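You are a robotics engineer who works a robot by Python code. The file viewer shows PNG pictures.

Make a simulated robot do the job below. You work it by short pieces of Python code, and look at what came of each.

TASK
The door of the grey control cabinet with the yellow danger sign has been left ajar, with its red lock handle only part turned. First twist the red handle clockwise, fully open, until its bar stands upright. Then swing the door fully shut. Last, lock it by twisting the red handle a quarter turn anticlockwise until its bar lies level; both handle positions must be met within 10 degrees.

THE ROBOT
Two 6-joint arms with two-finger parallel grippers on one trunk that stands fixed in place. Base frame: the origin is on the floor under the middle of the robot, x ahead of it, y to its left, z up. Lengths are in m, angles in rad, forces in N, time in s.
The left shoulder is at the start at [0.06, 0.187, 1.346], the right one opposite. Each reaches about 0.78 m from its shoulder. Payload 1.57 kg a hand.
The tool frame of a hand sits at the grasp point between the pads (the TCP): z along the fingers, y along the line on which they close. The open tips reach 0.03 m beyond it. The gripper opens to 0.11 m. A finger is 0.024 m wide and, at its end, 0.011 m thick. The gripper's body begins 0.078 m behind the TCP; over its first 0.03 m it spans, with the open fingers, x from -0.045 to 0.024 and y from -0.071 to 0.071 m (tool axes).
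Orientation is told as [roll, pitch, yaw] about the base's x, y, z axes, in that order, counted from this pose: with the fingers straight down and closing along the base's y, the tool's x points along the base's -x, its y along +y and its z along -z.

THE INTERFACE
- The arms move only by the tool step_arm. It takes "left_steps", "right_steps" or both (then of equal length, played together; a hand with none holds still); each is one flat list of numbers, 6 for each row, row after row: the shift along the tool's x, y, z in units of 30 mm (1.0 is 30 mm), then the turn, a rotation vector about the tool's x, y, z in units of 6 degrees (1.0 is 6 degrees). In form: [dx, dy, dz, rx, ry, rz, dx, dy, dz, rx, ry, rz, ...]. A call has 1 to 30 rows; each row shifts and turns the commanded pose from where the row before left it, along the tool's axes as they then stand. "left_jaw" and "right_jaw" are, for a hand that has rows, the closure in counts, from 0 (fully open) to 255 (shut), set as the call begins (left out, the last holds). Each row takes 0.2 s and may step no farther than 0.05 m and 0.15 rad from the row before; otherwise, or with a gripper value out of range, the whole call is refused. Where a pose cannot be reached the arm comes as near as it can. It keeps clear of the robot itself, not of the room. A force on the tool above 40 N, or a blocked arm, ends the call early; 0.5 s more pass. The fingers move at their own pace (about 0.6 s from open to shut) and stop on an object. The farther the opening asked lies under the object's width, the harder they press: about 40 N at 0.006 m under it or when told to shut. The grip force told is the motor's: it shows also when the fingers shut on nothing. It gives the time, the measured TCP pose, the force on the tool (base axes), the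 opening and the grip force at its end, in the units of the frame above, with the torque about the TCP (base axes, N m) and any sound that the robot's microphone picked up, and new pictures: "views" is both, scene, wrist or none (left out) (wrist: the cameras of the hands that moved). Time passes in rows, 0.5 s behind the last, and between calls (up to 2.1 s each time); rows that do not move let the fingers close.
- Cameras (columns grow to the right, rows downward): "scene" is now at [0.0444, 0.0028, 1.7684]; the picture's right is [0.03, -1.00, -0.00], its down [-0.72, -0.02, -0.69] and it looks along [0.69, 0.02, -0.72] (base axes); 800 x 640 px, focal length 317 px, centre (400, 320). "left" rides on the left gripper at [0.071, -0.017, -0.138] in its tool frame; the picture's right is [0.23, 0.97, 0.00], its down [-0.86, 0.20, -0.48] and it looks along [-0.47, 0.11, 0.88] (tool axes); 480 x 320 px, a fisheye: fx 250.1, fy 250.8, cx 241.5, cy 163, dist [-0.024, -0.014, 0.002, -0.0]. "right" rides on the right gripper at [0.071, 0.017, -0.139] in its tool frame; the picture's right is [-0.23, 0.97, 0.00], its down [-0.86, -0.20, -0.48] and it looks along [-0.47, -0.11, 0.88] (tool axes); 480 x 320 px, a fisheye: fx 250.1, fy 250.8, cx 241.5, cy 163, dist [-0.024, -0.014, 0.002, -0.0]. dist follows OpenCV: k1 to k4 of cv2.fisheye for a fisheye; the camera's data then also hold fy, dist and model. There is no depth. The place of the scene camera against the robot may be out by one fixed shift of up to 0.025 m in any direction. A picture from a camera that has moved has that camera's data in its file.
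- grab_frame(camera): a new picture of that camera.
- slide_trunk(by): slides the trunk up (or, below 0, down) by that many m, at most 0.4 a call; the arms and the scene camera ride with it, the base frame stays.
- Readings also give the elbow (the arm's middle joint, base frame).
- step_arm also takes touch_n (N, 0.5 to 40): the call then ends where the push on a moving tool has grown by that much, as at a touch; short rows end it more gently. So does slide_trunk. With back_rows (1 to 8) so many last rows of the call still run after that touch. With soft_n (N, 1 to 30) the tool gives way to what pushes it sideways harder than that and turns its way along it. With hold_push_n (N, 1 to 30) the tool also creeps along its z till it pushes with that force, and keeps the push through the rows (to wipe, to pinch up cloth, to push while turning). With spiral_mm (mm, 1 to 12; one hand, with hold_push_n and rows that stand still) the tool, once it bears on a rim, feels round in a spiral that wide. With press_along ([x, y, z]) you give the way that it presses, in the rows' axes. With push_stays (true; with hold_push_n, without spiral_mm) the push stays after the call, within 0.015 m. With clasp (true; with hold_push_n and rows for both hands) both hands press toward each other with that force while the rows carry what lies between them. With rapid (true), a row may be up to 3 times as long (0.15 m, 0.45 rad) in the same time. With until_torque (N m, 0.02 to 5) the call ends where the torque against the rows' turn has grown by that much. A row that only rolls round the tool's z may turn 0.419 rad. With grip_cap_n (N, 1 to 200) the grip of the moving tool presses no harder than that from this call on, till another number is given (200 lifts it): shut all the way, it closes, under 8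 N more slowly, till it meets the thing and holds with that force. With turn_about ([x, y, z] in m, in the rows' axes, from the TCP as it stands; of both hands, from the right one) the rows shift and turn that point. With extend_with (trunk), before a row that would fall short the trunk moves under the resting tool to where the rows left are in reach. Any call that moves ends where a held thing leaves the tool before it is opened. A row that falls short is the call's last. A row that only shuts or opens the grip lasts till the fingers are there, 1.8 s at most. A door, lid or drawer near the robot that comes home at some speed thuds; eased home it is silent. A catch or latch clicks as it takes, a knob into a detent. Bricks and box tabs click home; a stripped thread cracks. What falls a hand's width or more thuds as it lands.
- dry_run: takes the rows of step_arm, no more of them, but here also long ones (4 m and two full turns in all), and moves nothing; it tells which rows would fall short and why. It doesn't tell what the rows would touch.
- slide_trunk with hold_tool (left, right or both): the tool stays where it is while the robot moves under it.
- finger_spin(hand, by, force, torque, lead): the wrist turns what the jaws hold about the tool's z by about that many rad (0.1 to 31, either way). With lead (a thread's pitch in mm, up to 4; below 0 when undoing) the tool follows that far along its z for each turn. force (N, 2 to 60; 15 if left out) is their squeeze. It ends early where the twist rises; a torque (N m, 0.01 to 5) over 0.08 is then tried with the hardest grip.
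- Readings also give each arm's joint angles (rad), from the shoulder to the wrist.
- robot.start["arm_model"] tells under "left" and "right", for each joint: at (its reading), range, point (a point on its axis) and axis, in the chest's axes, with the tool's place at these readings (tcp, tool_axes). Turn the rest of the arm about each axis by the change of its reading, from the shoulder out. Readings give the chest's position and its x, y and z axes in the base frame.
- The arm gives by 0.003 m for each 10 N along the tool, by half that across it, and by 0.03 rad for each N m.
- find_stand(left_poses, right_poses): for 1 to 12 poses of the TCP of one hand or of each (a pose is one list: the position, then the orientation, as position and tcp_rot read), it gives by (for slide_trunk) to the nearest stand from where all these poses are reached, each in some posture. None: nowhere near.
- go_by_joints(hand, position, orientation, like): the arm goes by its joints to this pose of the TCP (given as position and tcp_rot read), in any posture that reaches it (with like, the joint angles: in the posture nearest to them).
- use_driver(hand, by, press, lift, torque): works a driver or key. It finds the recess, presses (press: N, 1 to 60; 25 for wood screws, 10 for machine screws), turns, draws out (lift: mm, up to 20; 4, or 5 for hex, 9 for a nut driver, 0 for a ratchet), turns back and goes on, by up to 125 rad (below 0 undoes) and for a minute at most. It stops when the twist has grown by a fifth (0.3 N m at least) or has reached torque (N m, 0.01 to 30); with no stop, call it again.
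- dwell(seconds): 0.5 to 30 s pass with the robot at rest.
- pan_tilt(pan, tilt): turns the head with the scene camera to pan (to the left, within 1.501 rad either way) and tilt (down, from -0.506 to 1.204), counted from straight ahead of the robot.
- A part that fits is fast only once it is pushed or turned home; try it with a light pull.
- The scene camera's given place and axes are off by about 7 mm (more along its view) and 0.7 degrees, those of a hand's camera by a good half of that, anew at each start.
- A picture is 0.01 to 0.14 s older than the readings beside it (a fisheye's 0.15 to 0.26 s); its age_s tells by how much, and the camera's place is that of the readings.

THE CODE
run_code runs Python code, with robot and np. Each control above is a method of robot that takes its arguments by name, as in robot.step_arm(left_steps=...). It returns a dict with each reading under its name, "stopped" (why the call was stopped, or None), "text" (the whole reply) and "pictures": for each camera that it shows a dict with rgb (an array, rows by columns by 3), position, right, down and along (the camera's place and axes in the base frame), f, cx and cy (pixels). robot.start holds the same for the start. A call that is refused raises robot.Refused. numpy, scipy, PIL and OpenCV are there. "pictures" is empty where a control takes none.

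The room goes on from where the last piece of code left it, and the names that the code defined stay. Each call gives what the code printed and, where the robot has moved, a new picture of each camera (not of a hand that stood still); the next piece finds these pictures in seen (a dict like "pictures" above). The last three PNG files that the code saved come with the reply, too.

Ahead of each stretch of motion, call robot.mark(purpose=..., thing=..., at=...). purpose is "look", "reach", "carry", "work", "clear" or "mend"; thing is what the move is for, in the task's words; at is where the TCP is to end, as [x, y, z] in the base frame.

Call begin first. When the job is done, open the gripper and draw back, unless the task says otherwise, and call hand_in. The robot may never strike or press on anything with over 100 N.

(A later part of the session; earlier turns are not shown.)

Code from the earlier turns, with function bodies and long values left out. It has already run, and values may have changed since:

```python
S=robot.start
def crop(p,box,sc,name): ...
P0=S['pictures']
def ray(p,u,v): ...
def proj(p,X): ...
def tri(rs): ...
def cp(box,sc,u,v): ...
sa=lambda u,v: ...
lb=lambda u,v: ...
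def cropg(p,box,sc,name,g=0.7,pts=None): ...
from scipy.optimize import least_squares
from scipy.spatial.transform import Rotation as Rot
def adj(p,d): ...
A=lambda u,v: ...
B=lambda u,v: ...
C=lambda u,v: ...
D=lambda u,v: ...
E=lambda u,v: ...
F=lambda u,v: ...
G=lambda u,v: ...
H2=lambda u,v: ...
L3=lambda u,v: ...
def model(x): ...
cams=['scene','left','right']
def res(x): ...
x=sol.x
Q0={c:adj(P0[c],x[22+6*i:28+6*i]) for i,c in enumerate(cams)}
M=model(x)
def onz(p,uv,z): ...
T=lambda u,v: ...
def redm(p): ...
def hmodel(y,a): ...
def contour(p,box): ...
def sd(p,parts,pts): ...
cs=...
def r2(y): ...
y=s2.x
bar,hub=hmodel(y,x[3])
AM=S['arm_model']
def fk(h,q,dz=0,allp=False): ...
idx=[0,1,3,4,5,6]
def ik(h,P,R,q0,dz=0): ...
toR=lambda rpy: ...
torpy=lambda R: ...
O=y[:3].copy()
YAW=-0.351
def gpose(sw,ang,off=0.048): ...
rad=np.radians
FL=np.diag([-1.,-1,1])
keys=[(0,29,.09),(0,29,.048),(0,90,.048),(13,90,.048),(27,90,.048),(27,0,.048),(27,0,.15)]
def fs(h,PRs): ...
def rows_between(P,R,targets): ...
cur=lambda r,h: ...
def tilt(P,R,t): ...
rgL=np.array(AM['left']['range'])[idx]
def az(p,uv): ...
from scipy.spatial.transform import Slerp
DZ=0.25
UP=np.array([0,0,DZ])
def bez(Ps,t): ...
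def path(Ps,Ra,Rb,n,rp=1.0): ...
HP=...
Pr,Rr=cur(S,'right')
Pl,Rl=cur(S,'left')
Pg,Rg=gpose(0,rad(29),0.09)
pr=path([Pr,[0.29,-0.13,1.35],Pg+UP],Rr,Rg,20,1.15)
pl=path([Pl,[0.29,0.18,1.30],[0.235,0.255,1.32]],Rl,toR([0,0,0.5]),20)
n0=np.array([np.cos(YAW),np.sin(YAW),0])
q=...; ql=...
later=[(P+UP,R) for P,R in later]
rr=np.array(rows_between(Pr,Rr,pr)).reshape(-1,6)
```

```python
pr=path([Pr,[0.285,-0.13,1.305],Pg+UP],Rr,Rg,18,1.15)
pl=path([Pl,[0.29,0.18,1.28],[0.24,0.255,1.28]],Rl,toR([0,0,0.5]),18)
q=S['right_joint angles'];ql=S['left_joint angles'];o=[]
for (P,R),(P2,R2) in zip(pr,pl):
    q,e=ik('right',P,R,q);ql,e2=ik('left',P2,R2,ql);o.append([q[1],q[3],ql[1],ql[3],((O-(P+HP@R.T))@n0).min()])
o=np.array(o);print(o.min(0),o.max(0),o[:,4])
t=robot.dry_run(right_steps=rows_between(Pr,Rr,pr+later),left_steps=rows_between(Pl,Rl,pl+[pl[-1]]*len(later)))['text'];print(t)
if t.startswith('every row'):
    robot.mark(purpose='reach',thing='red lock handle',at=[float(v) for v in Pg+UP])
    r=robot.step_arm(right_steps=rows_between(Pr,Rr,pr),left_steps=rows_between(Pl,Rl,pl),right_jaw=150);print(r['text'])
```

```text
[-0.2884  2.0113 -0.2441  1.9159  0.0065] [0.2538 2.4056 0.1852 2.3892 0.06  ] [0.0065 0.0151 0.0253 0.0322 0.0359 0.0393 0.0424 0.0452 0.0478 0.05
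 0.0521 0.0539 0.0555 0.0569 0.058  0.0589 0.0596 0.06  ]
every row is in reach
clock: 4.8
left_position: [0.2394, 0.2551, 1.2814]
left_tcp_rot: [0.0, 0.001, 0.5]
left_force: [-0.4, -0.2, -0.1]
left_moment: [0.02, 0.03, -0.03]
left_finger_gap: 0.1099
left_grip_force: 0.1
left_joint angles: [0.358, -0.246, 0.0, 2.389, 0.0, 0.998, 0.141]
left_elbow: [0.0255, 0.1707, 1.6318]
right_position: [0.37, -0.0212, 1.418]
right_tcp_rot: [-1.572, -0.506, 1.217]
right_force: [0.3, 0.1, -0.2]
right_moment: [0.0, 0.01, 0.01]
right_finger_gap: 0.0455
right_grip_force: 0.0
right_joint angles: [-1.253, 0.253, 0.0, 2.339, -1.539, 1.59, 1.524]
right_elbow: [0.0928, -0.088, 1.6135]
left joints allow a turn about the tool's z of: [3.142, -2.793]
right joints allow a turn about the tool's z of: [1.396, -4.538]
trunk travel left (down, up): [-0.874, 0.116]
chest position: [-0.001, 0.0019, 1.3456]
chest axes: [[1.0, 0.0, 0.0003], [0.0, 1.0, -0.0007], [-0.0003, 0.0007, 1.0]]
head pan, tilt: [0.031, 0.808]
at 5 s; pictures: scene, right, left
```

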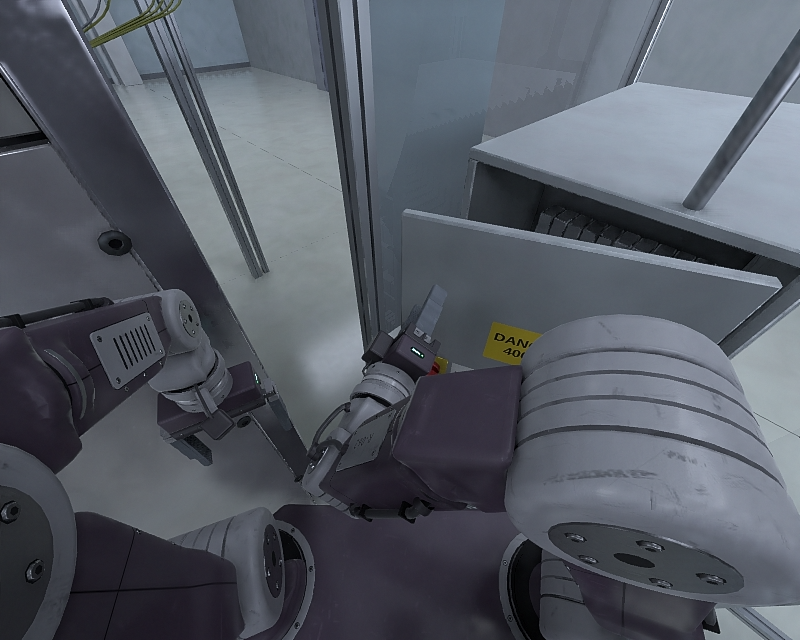

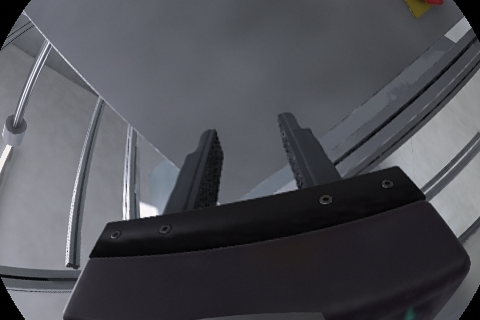

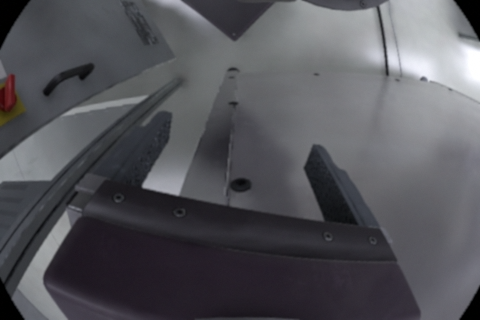

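```python
P1=seen
robot.mark(purpose='reach',thing='red lock handle',at=[float(v) for v in Pg])
r=robot.slide_trunk(by=-0.251);print(r['text'])
P2={c:robot.grab_frame(camera=c)['pictures'][c] for c in cams}
cropg(P2['right'],(120,20,380,220),4,'a.png',pts=bar+hub+[M[k] for k in('plTL','plTR','plBL','plBR','labTL','labBL')])
```

```text
clock: 8.4
left_position: [0.2388, 0.2565, 1.0314]
left_tcp_rot: [0.0, 0.001, 0.5]
left_force: [-0.4, -0.5, -0.4]
left_moment: [0.04, -0.03, 0.02]
left_finger_gap: 0.1099
left_grip_force: 0.1
left_joint angles: [0.361, -0.25, 0.0, 2.388, 0.0, 1.004, 0.14]
left_elbow: [0.0241, 0.1739, 1.3815]
right_position: [0.3688, -0.0199, 1.1677]
right_tcp_rot: [-1.572, -0.506, 1.217]
right_force: [0.0, -0.4, 0.2]
right_moment: [0.0, -0.02, 0.0]
right_finger_gap: 0.0455
right_grip_force: 0.1
right_joint angles: [-1.253, 0.251, 0.0, 2.339, -1.539, 1.59, 1.524]
right_elbow: [0.0906, -0.0842, 1.3623]
trunk travel left (down, up): [-0.623, 0.367]
chest position: [-0.0007, 0.0004, 1.096]
chest axes: [[1.0, 0.0, 0.0002], [0.0, 1.0, -0.0008], [-0.0002, 0.0008, 1.0]]
head pan, tilt: [0.031, 0.808]
at 8 s; pictures: scene, right, left, a.png
```

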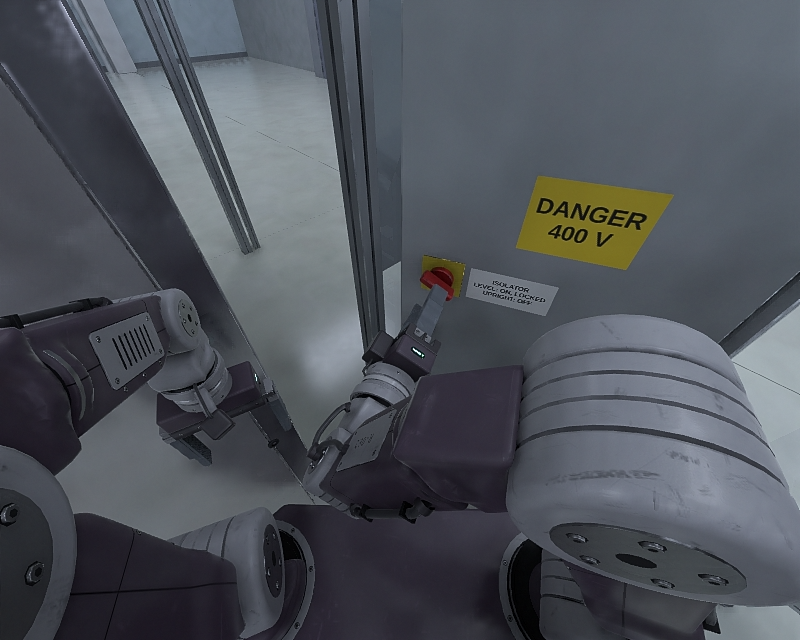

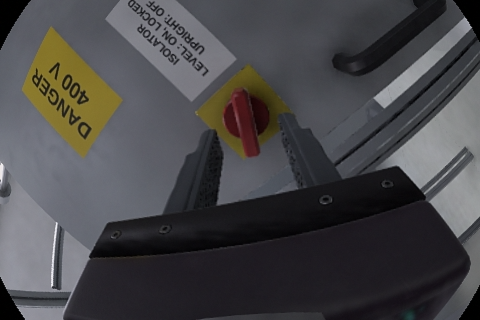

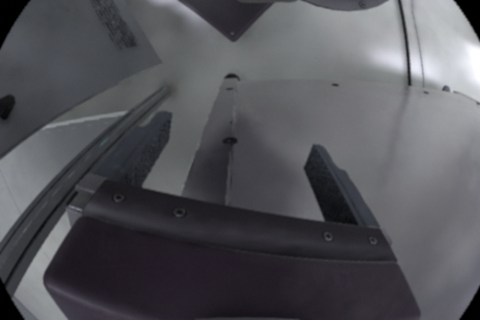

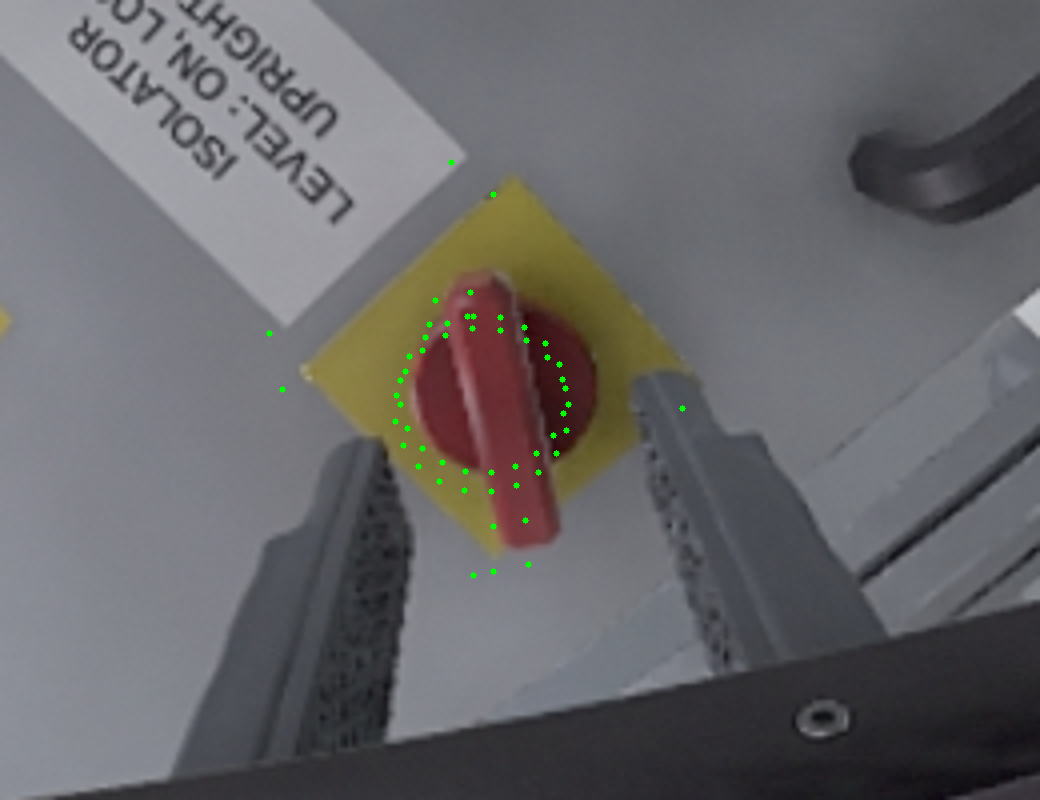

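```python
CR=lambda p:np.column_stack([p['right'],p['down'],p['along']])
def cal(p,c,xx=None):
    xx=x if xx is None else xx
    i=cams.index(c);d=xx[22+6*i:28+6*i];Rr_=CR(p)@CR(P0[c]).T
    return adj(p,np.r_[Rr_@d[:3],Rr_@d[3:]])
ks=[a+b for a in('pl','lab','d') for b in('TL','TR','BL','BR')]
cropg(cal(P2['right'],'right'),(0,0,320,180),4,'a.png',pts=bar+hub[1::2]+[M[k] for k in ks])
cropg(cal(P2['scene'],'scene'),(400,160,690,330),4,'b.png',pts=bar+[M[k] for k in ks])
cropg(cal(P1['scene'],'scene'),(680,220,800,360),6,'c.png',pts=[M['hinge'],M['hinge']*[1,1,0]+[0,0,1.516]])
```

```text
at 8 s; pictures: a.png, b.png, c.png
```

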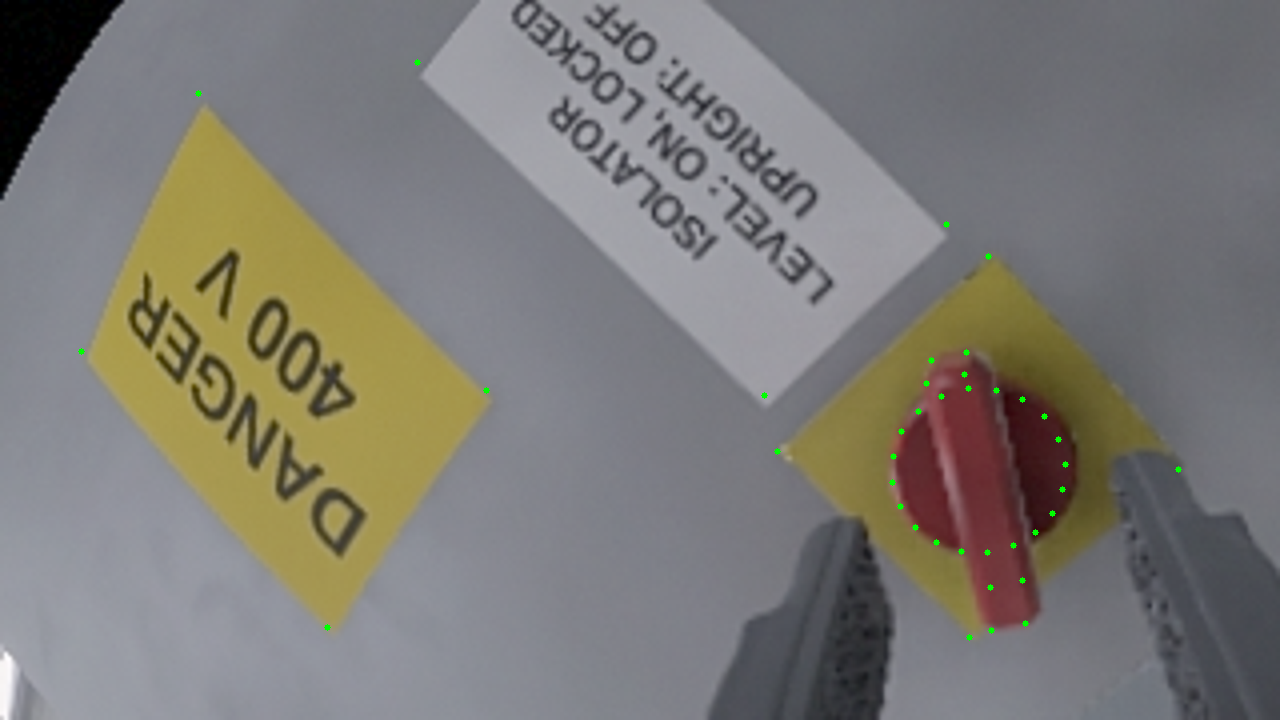

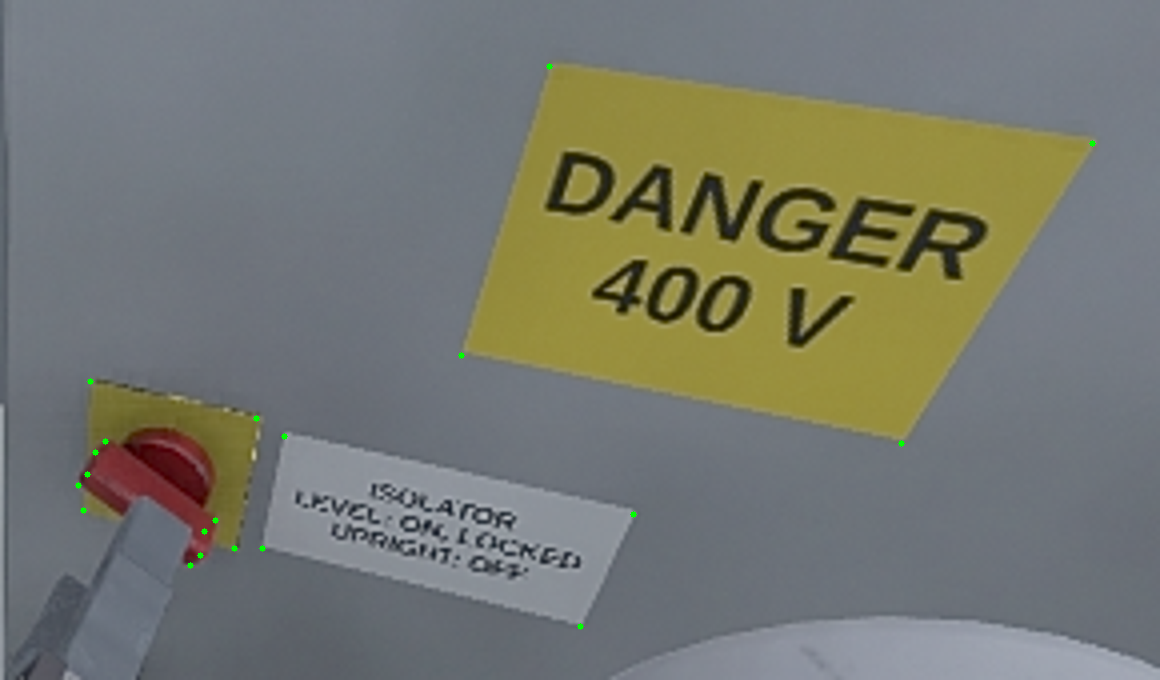

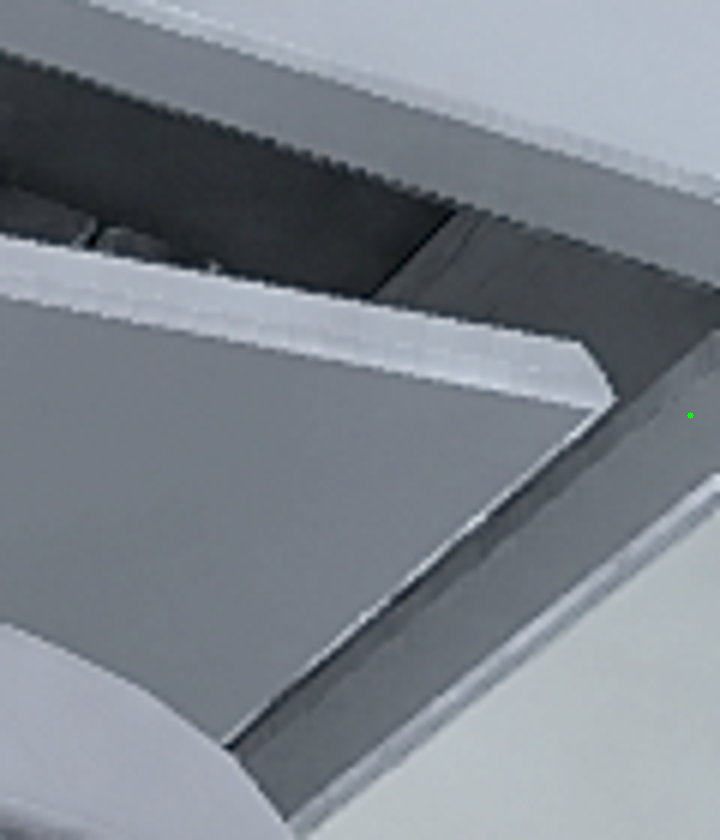

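```python
W=lambda u,v:cp((400,160),4,u,v)
obs2=[('right',n,G(*uv)) for n,uv in dict(dBR=(205,103),dTR=(87,357),dTL=(332,632),dBL=(491,397),labTR=(420,75),labTL=(766,408),labBL=(948,237),plTR=(782,452),plBR=(994,254),plTL=(974,637)).items()]+\
[('scene',n,W(*uv)) for n,uv in dict(dTL=(552,62),dTR=(1096,140),dBL=(463,353),dBR=(904,441),labTL=(287,432),labTR=(636,511),labBL=(263,547),labBR=(582,626),plTL=(91,381),plTR=(260,418),plBR=(238,550)).items()]
def res2(xx):
    M=model(xx);Q={c:cal(P2[c],c,xx) for c in('scene','right')}
    return np.r_[res(xx),np.concatenate([(proj(Q[c],M[n])-uv)/0.5 for c,n,uv in obs2])]
sol=least_squares(res2,x);x=sol.x;M=model(x);print(x[:22],x[22:].reshape(3,6),sol.fun[-2*len(obs2):].round(1))
Q0={c:cal(P0[c],c) for c in cams};Q2={c:cal(P2[c],c) for c in cams}
c2=contour(P2['right'],(205,70,290,170))
def r3(y):
    parts=hmodel(y,x[3]); return np.r_[np.concatenate([sd(Q0[c],parts,cs[c])*(3 if c=='right' else 1) for c in cs]),sd(Q2['right'],parts,c2),(y[:3]-x[:3])/0.0005]
s2=least_squares(r3,y,diff_step=1e-3,x_scale=[.01]*3+[.3]+[.01]*6,loss='soft_l1'); y=s2.x
print(y,np.degrees(y[3]),np.std(s2.fun))
Pc,Rc=cur(r,'right');print('in tool',Rc.T@(y[:3]-Pc),Rc.T@(x[:3]-Pc))
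Q1=cal(P1['scene'],'scene');V=lambda u,v:cp((680,220),6,u,v)
a=onz(Q1,T(345,165),1.518);b=onz(Q1,V(720,292),1.518);print(a,b,np.degrees(np.arctan2((a-b)[0],(a-b)[1])))
a=onz(Q1,T(48,382),1.516);b=onz(Q1,V(600,410),1.516);print(a,b,np.degrees(np.arctan2((a-b)[0],(a-b)[1])))
```

```text
[ 0.4552 -0.0525  1.1659 -0.3508  0.0347  0.0451  0.1759  0.0298 -0.0304
  0.1009  0.2411  0.1804  0.08    0.3125 -0.4254  1.37   -0.0198 -0.1054
 -0.2373 -0.0711  0.3498 -1.0189] [[-0.009   0.0014 -0.0174  0.0025  0.0037 -0.0064]
 [-0.0019 -0.0016  0.002   0.0025 -0.006  -0.0006]
 [ 0.0015 -0.0022  0.0045 -0.0065 -0.0017 -0.0105]] [-1.  -0.8 -0.3  0.3  0.8 -0.3 -0.1 -0.  -0.4 -0.3  0.1 -0.9 -0.3 -1.2
 -0.3 -0.4 -0.9  0.8 -0.2  0.3 -0.   0.2  0.3  0.1  0.  -0.3 -0.1  0.3
 -1.2  0.1  0.   0.3 -0.4 -0.5 -0.  -0.1  0.2  0.2 -0.4  0.5 -1.1  0.2]
[ 0.454  -0.0522  1.1665  0.5118  0.0281  0.0275  0.011   0.0147  0.0352
  0.0195] 29.325712893328117 2.7436621335682547
in tool [0.0013 0.0008 0.0911] [0.0014 0.0014 0.0923]
[ 0.6854 -0.1248  1.518 ] [ 0.3519 -0.4645  1.518 ] 44.472048379792746
[0.4738 0.0149 1.516 ] [ 0.3172 -0.4155  1.516 ] 19.990809096450953
at 8 s; pictures: none, as the robot has not moved
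```

```python
O=np.array([0.4546,-0.0523,1.1662]);HG=np.array([0.3135,-0.427,0]);YAW=-0.3508
Pg,Rg=gpose(0,rad(29),0.049)
robot.mark(purpose='reach',thing='red lock handle',at=[float(v) for v in Pg])
r=robot.step_arm(right_steps=rows_between(Pc,Rc,path([Pc,Pg],Rc,Rg,5)))
show=lambda r:print({k:r[k] for k in r if k.startswith('right_') and k!='right_elbow' or k in('stopped','clock')},[l for l in r['text'].split('\n') if not l.startswith(('left','right_','chest','head','trunk','clock','right joints'))])
show(r);print(Rg.T@(cur(r,'right')[0]-Pg))
if r['stopped'] is None and np.linalg.norm(r['right_force'])<3 and np.linalg.norm(cur(r,'right')[0]-Pg)<0.003:
    r=robot.step_arm(right_steps=[0]*18,right_jaw=255);show(r)
```

```text
{'stopped': None, 'clock': 9.8, 'right_position': [0.4108, -0.0365, 1.1652], 'right_tcp_rot': [-1.572, -0.505, 1.22], 'right_force': [0.9, 0.4, 0.6], 'right_moment': [0.01, -0.01, 0.02], 'right_finger_gap': 0.0455, 'right_grip_force': 0.1, 'right_joint angles': [-1.089, 0.257, 0.0, 2.34, -1.684, 1.503, 1.534]} []
[0.0007 0.0008 0.0024]
{'stopped': None, 'clock': 10.7, 'right_position': [0.4093, -0.0377, 1.1695], 'right_tcp_rot': [-1.573, -0.505, 1.224], 'right_force': [-0.2, -4.6, 13.1], 'right_mean force': [-0.03, -2.62, 9.01], 'right_moment': [0.03, 0.01, 0.16], 'right_finger_gap': 0.0137, 'right_grip_force': 39.9, 'right_joint angles': [-1.087, 0.246, 0.0, 2.34, -1.688, 1.503, 1.527]} []
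at 11 s; pictures: scene, right
```

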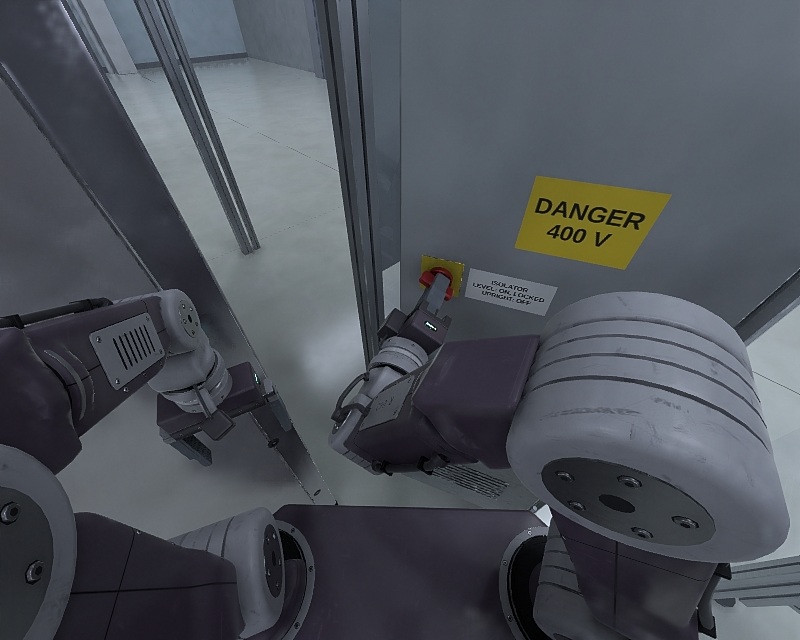

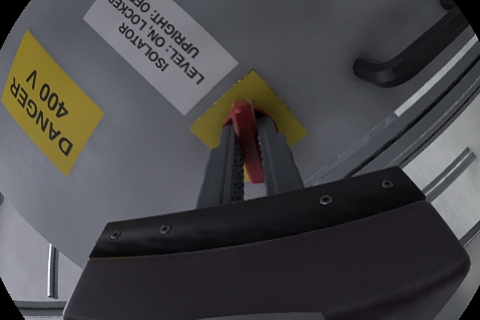

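```python
g=robot.grab_frame(camera='right');print(g['text'])
Pc,Rc=cur(r,'right');pp=cal(seen['right'],'right')
print(Rc.T@np.array(r['right_force']),Rc.T@np.array(r['right_moment']),Rc.T@(O-Pc),Rc.T@(seen['right']['position']-Pc))
bar,hub=hmodel(np.r_[O,y[3:]],YAW)
tp=[Pc+Rc@[a,b,0.03] for a in(-.011,.011) for b in(-.007,.007)]
cropg(pp,(170,50,330,210),6,'a.png',pts=tp+[M[k] for k in ks])
cropg(cal(seen['scene'],'scene'),(390,240,490,340),9,'b.png',pts=tp+[M[k] for k in ks])
```

```text
taken
[ -2.4923 -13.5876   1.4053] [-0.0946 -0.1305  0.0251] [0.0001 0.0038 0.0476] [ 0.0736  0.0189 -0.1387]
at 11 s; pictures: a.png, b.png
```

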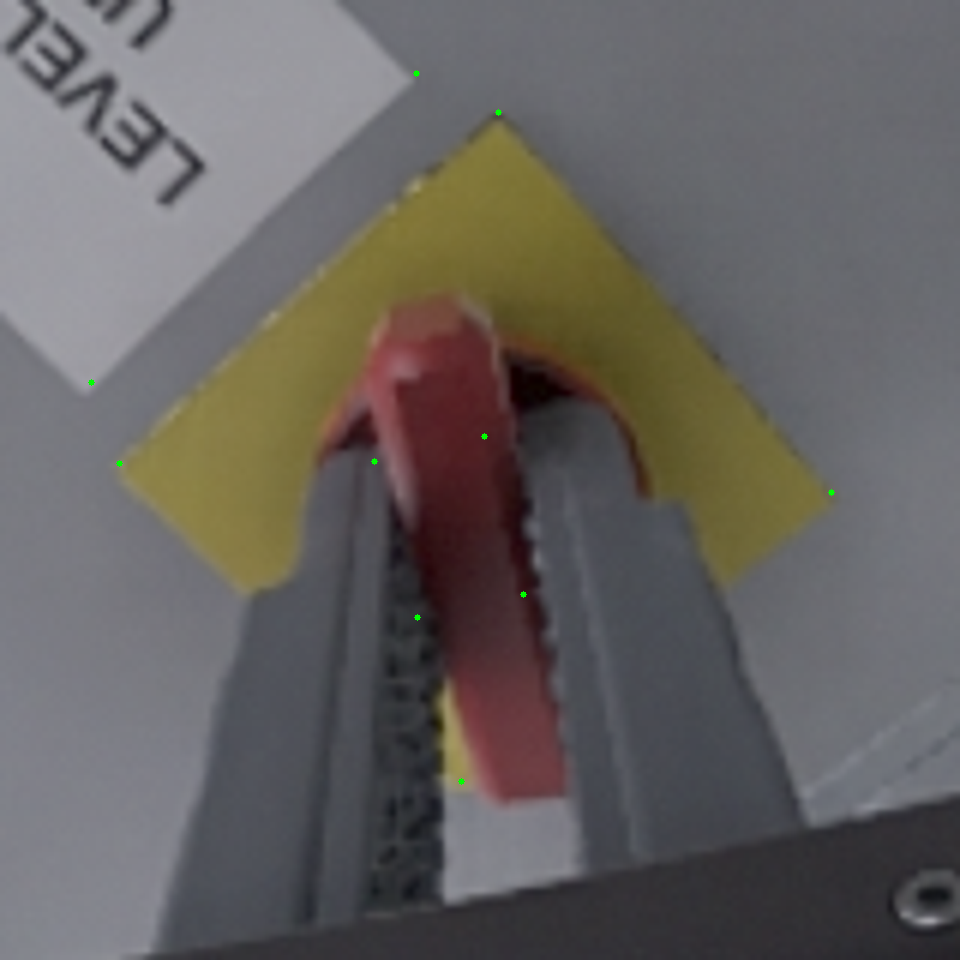

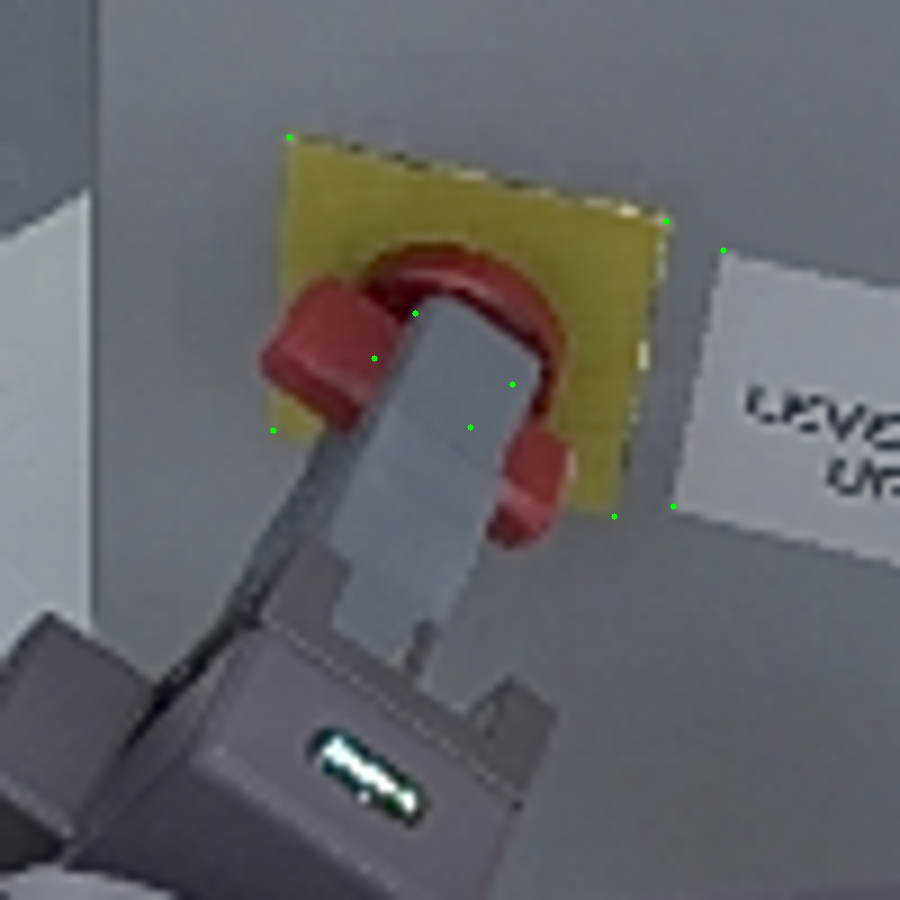

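```python
r=robot.dwell(seconds=0.5);show(r)
Pc,Rc=cur(r,'right');print(Rc.T@np.array(r['right_force']),Rc.T@np.array(r['right_moment']),Rc.T@(O-Pc),Rg.T@(Pc-Pg))
```

```text
{'stopped': None, 'clock': 11.2, 'right_position': [0.4093, -0.0377, 1.1695], 'right_tcp_rot': [-1.573, -0.505, 1.224], 'right_force': [-1.4, -2.9, 12.1], 'right_mean force': [-0.39, -3.89, 12.61], 'right_moment': [0.03, 0.04, 0.12], 'right_finger_gap': 0.0137, 'right_grip_force': 40.1, 'right_joint angles': [-1.087, 0.246, 0.0, 2.342, -1.688, 1.503, 1.527]} []
[ -3.0507 -12.14    -0.3042] [-0.0999 -0.0819  0.0148] [0.0001 0.0038 0.0476] [ 0.     -0.0038  0.0014]
at 11 s; pictures: scene
```

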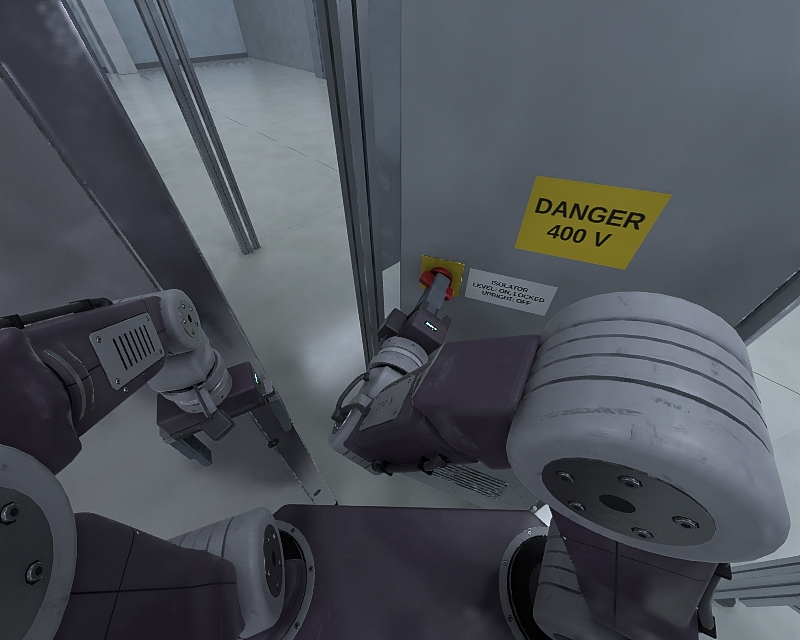

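```python
robot.mark(purpose='work',thing='red lock handle',at=[float(v) for v in Pc])
rows=[]
for i,a in enumerate([.5,1,1,1,1,1,1,1,1,.8,.6,.4]):
    rows+=[-0.0005/.03 if i==0 else 0,-0.0025/.03 if i==0 else 0,0,0,0,a]
r=robot.step_arm(right_steps=rows,until_torque=0.9);show(r)
def st(r):
    P,R=cur(r,'right');n=R[:,2];a=np.arctan2(n[1],n[0]);s=np.array([np.sin(a),-np.cos(a),0])
    d=P-HG;d0=Pg-HG
    print('F',R.T@np.array(r['right_force']),'M',R.T@np.array(r['right_moment']),'bar',np.degrees(np.arctan2(-R[2,0],R[:,0]@s)).round(1),'yaw',np.degrees(a).round(1),'swing',np.degrees(np.arctan2(d[0],d[1])-np.arctan2(d0[0],d0[1])).round(2),'rad',np.hypot(*d[:2]).round(4),np.hypot(*d0[:2]).round(4))
st(r)
```

```text
{'stopped': None, 'clock': 13.9, 'right_position': [0.4092, -0.0361, 1.1693], 'right_tcp_rot': [1.989, -1.569, -2.333], 'right_force': [-0.8, 0.1, 5.1], 'right_moment': [-0.28, 0.25, -0.04], 'right_finger_gap': 0.0137, 'right_grip_force': 40.2, 'right_joint angles': [-1.089, 0.244, 0.0, 2.344, -1.686, 1.499, 2.594]} ['heard: click']
F [-5.1009 -0.1673 -0.7831] M [ 0.04    0.1409 -0.3479] bar 90.1 yaw -19.7 swing 0.11 rad 0.4024 0.4029
at 14 s; pictures: scene, right
```

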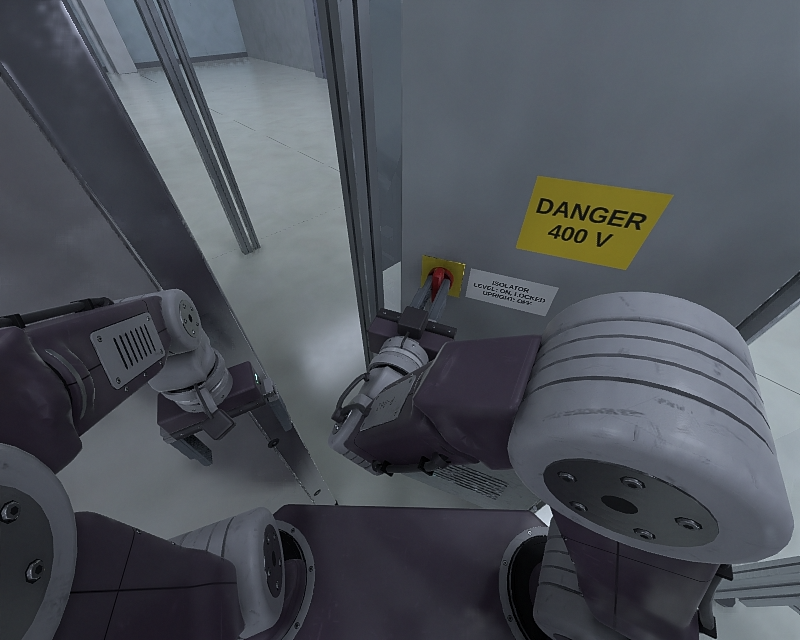

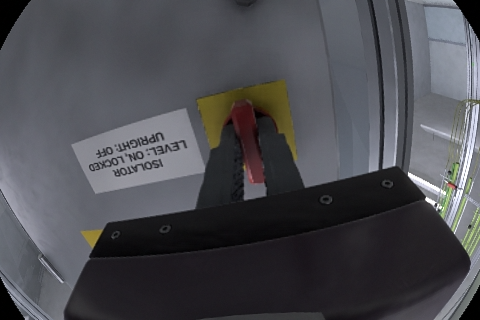

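```python
P3=seen
bar,hub=hmodel(np.r_[O,rad(90),y[4:]],YAW)
cropg(cal(P3['right'],'right'),(170,50,330,210),5,'a.png',pts=bar)
Pk=Pg+Rg@[-0.0005,-0.0025,0];Rk=Rg@Rot.from_euler('z',rad(61.8)).as_matrix()
def sw(a):
    Rz=Rot.from_euler('z',-rad(a)).as_matrix();return HG+Rz@(Pk-HG),Rz@Rk
angs=[.8,2.4,4.4,6.6,8.8,11,13.2,15.3,17.2,18.8,20,21]
robot.mark(purpose='work',thing='door of the grey control cabinet',at=[float(v) for v in sw(25)[0]])
r=robot.step_arm(right_steps=rows_between(Pk,Rk,[sw(a) for a in angs]));show(r);st(r)
```

```text
{'stopped': None, 'clock': 16.7, 'right_position': [0.5436, -0.0973, 1.1678], 'right_tcp_rot': [2.667, -1.567, 2.902], 'right_force': [0.1, 1.1, 6.6], 'right_moment': [-0.26, 0.43, -0.09], 'right_finger_gap': 0.0137, 'right_grip_force': 39.9, 'right_joint angles': [-0.689, 0.579, 0.0, 1.751, -1.688, 1.452, 2.339]} []
F [-6.6006  0.9081 -0.6227] M [ 0.0887  0.1545 -0.4784] bar 90.1 yaw -40.9 swing 21.26 rad 0.4021 0.4029
at 17 s; pictures: scene, right, a.png
```

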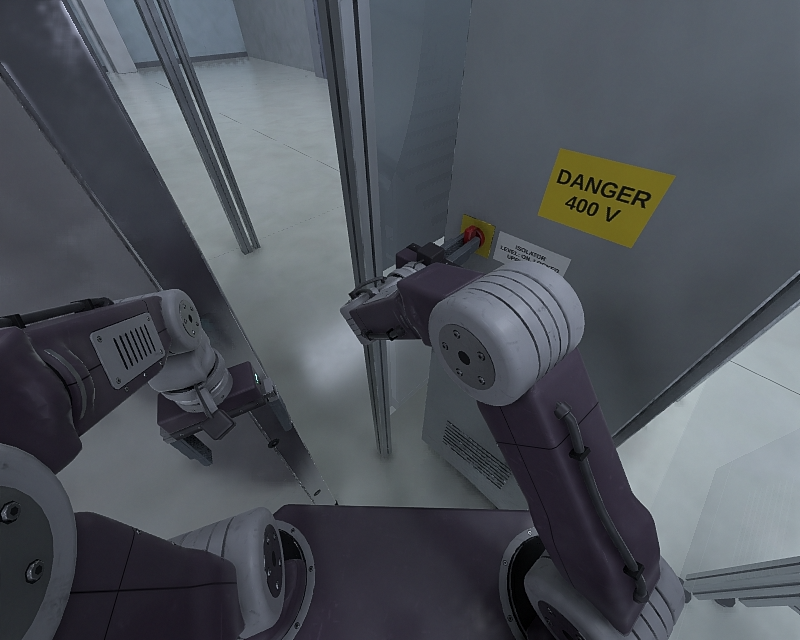

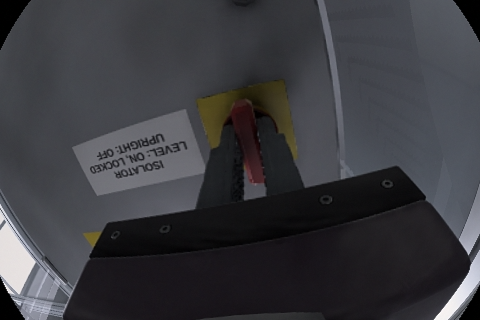

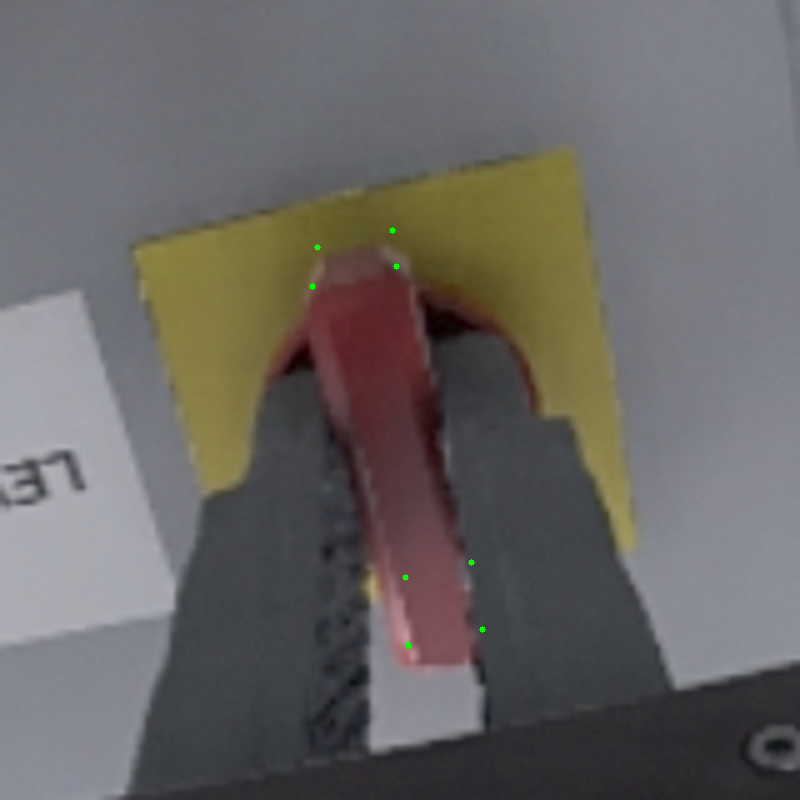

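```python
angs=list(np.arange(21.5,24.01,.5))+list(np.arange(24.3,28.3,.3))
r=robot.step_arm(right_steps=rows_between(*sw(21),[sw(a) for a in angs]),touch_n=12);show(r);st(r)
```

```text
{'stopped': "stopped in row 14 (right hand): the force on the tool changed by as much as was asked; the commanded pose now lies on the row's line, as far along as the tool got", 'clock': 20.1, 'right_position': [0.5665, -0.1135, 1.1683], 'right_tcp_rot': [3.029, -1.564, 2.467], 'right_force': [-6.3, 1.0, 2.1], 'right_moment': [-0.28, 0.04, 0.26], 'right_finger_gap': 0.0137, 'right_grip_force': 39.9, 'right_joint angles': [-0.627, 0.658, 0.0, 1.604, -1.674, 1.452, 2.267]} ["stopped in row 14 (right hand): the force on the tool changed by as much as was asked; the commanded pose now lies on the row's line, as far along as the tool got"]
F [-2.1376 -3.7553 -5.1409] M [-0.2616 -0.1699 -0.2242] bar 90.0 yaw -45.1 swing 25.25 rad 0.4029 0.4029
at 20 s; pictures: scene, right
```

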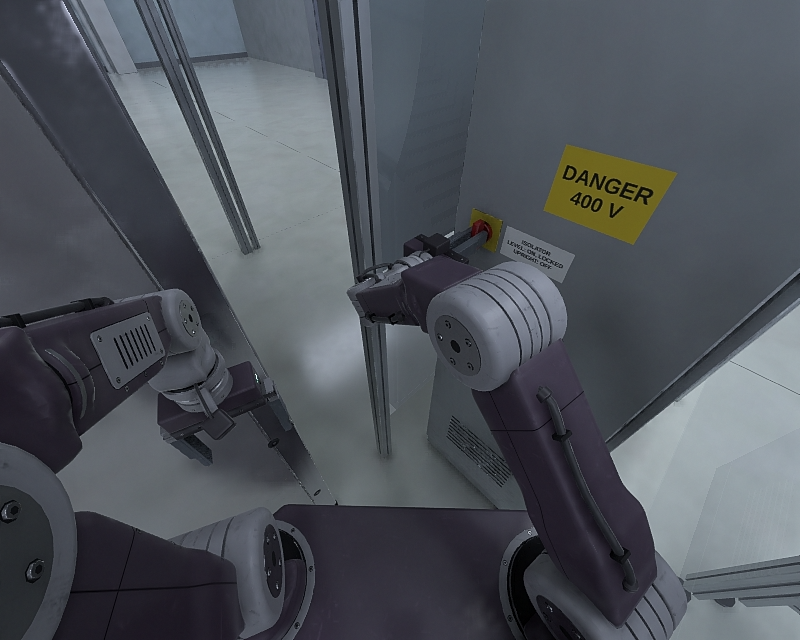

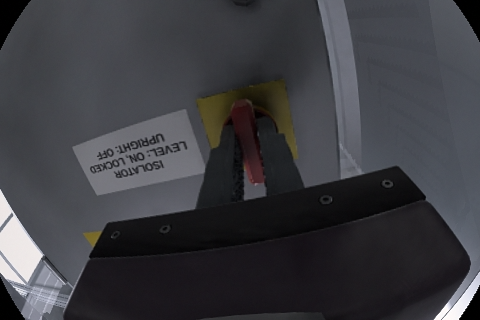

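```python
P4=seen
cropg(P4['right'],(260,0,420,190),5,'a.png');cropg(P4['scene'],(400,0,560,260),4,'b.png');cropg(P4['scene'],(400,340,540,520),5,'c.png')
```

```text
at 20 s; pictures: a.png, b.png, c.png
```

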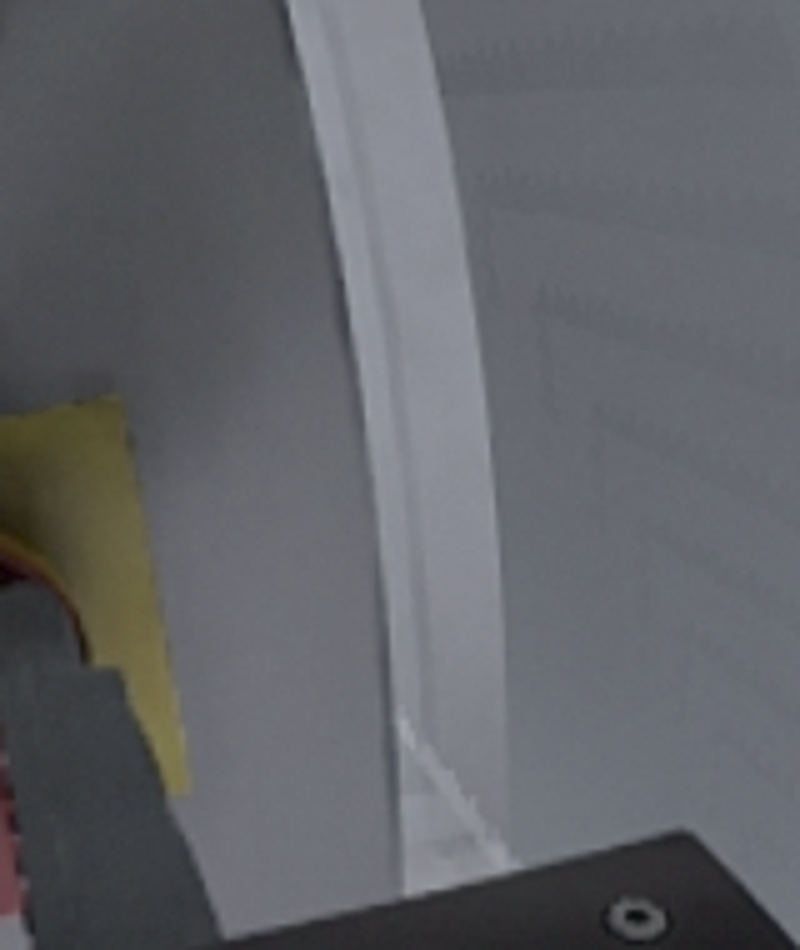

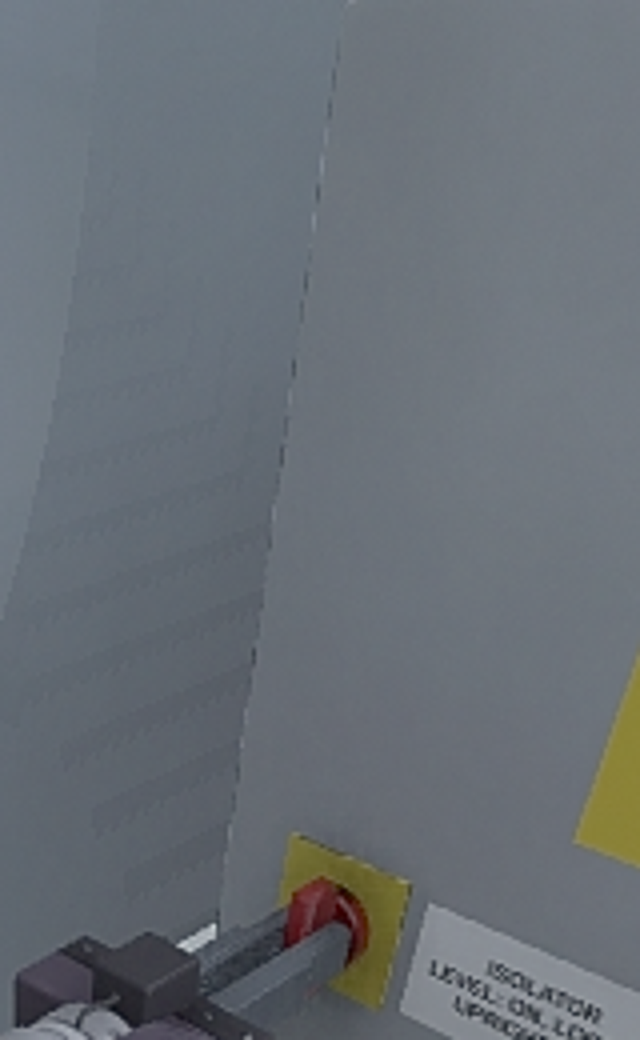

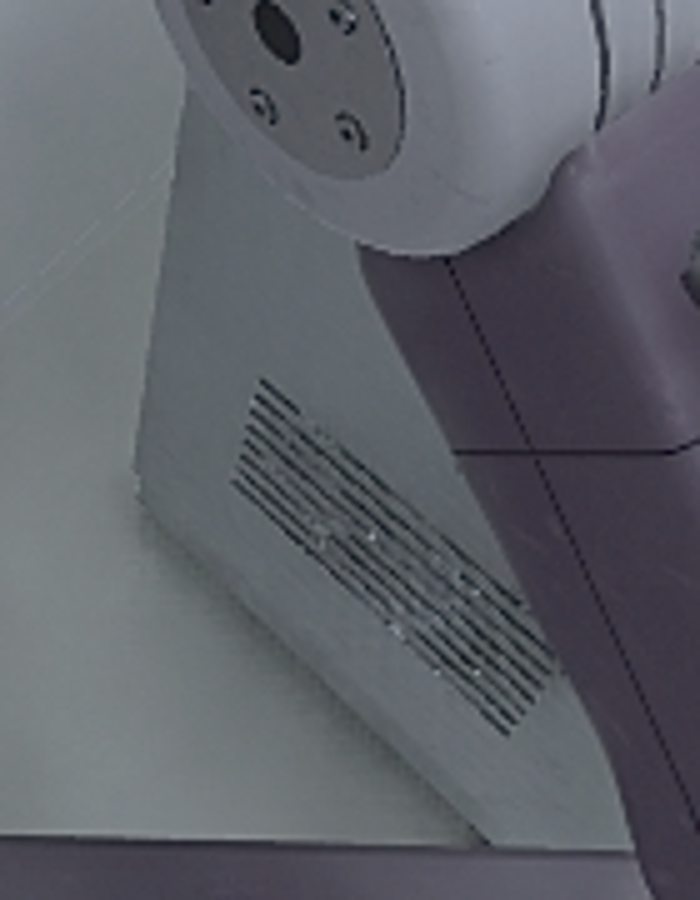

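```python
robot.mark(purpose='work',thing='red lock handle',at=[float(v) for v in r['right_position']])
rows=[]
tw=[.4,.8]+[1.2]*10+[1,.6,.45];print(sum(tw)*6)
for i,a in enumerate(tw): rows+=[0,-0.0004/.03 if i==0 else 0,0.001/.03 if i==0 else 0,0,0,-a]
t=robot.dry_run(right_steps=rows)['text'];print(t)
if t.startswith('every'):
    r=robot.step_arm(right_steps=rows,until_torque=1.2);show(r);st(r)
```

```text
91.5
every row is in reach
{'stopped': None, 'clock': 23.4, 'right_position': [0.5665, -0.1158, 1.1705], 'right_tcp_rot': [-1.571, 0.0, 0.775], 'right_force': [-6.9, 1.3, 4.6], 'right_moment': [0.07, -0.46, 0.17], 'right_finger_gap': 0.0137, 'right_grip_force': 39.4, 'right_joint angles': [-0.625, 0.658, 0.0, 1.59, -1.663, 1.456, 0.682]} ['heard: click']
F [ 4.0199 -4.6012 -5.7559] M [ 0.2719 -0.1699  0.3776] bar -0.0 yaw -45.6 swing 25.46 rad 0.4011 0.4029
at 23 s; pictures: scene, right
```

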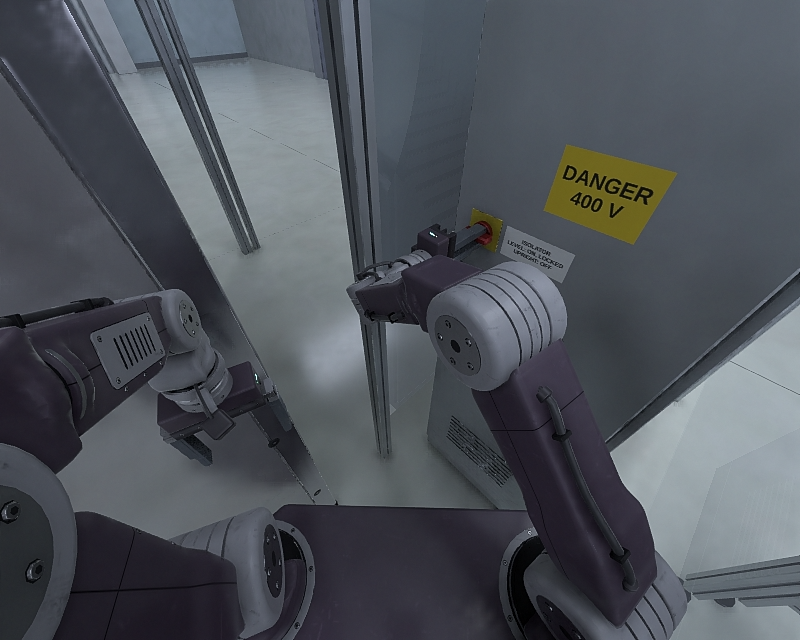

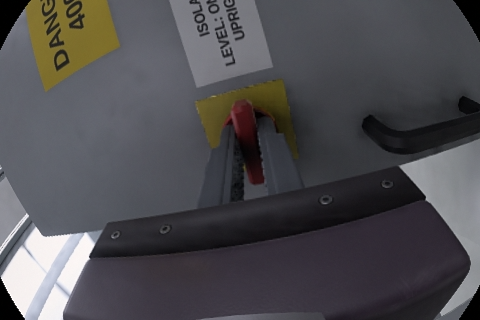

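```python
Pc,Rc=cur(r,'right');Pe=Pc+Rc@[0.04,0,-0.13]
rows=[0.]*12+rows_between(Pc,Rc,path([Pc,Pc+Rc@[0,0,-0.07],Pe],Rc,Rc,8))
t=robot.dry_run(right_steps=rows)['text'];print(t)
if t.startswith('every'):
    robot.mark(purpose='clear',thing='red lock handle',at=[float(v) for v in Pe])
    r=robot.step_arm(right_steps=rows,right_jaw=0,views='both');show(r)
    Rz=Rot.from_euler('z',-rad(25.2)).as_matrix();mv=lambda X:HG+Rz@(X-HG)
    bar,hub=hmodel(np.r_[O,0,y[4:]],YAW);pts=[mv(X) for X in bar+[M[k] for k in ks]]
    cropg(cal(r['pictures']['scene'],'scene'),(450,130,690,300),5,'a.png',pts=pts)
    cropg(cal(r['pictures']['right'],'right'),(170,20,330,180),5,'b.png',pts=pts)
```

```text
every row is in reach
{'stopped': None, 'clock': 26.9, 'right_position': [0.451, -0.0505, 1.1676], 'right_tcp_rot': [-1.572, 0.015, 0.764], 'right_force': [0.1, -0.3, 0.2], 'right_moment': [0.01, -0.01, 0.0], 'right_finger_gap': 0.11, 'right_grip_force': 0.1, 'right_joint angles': [-0.946, 0.555, 0.0, 1.794, -1.443, 1.7, 0.771]} []
at 27 s; pictures: scene, right, a.png, b.png
```

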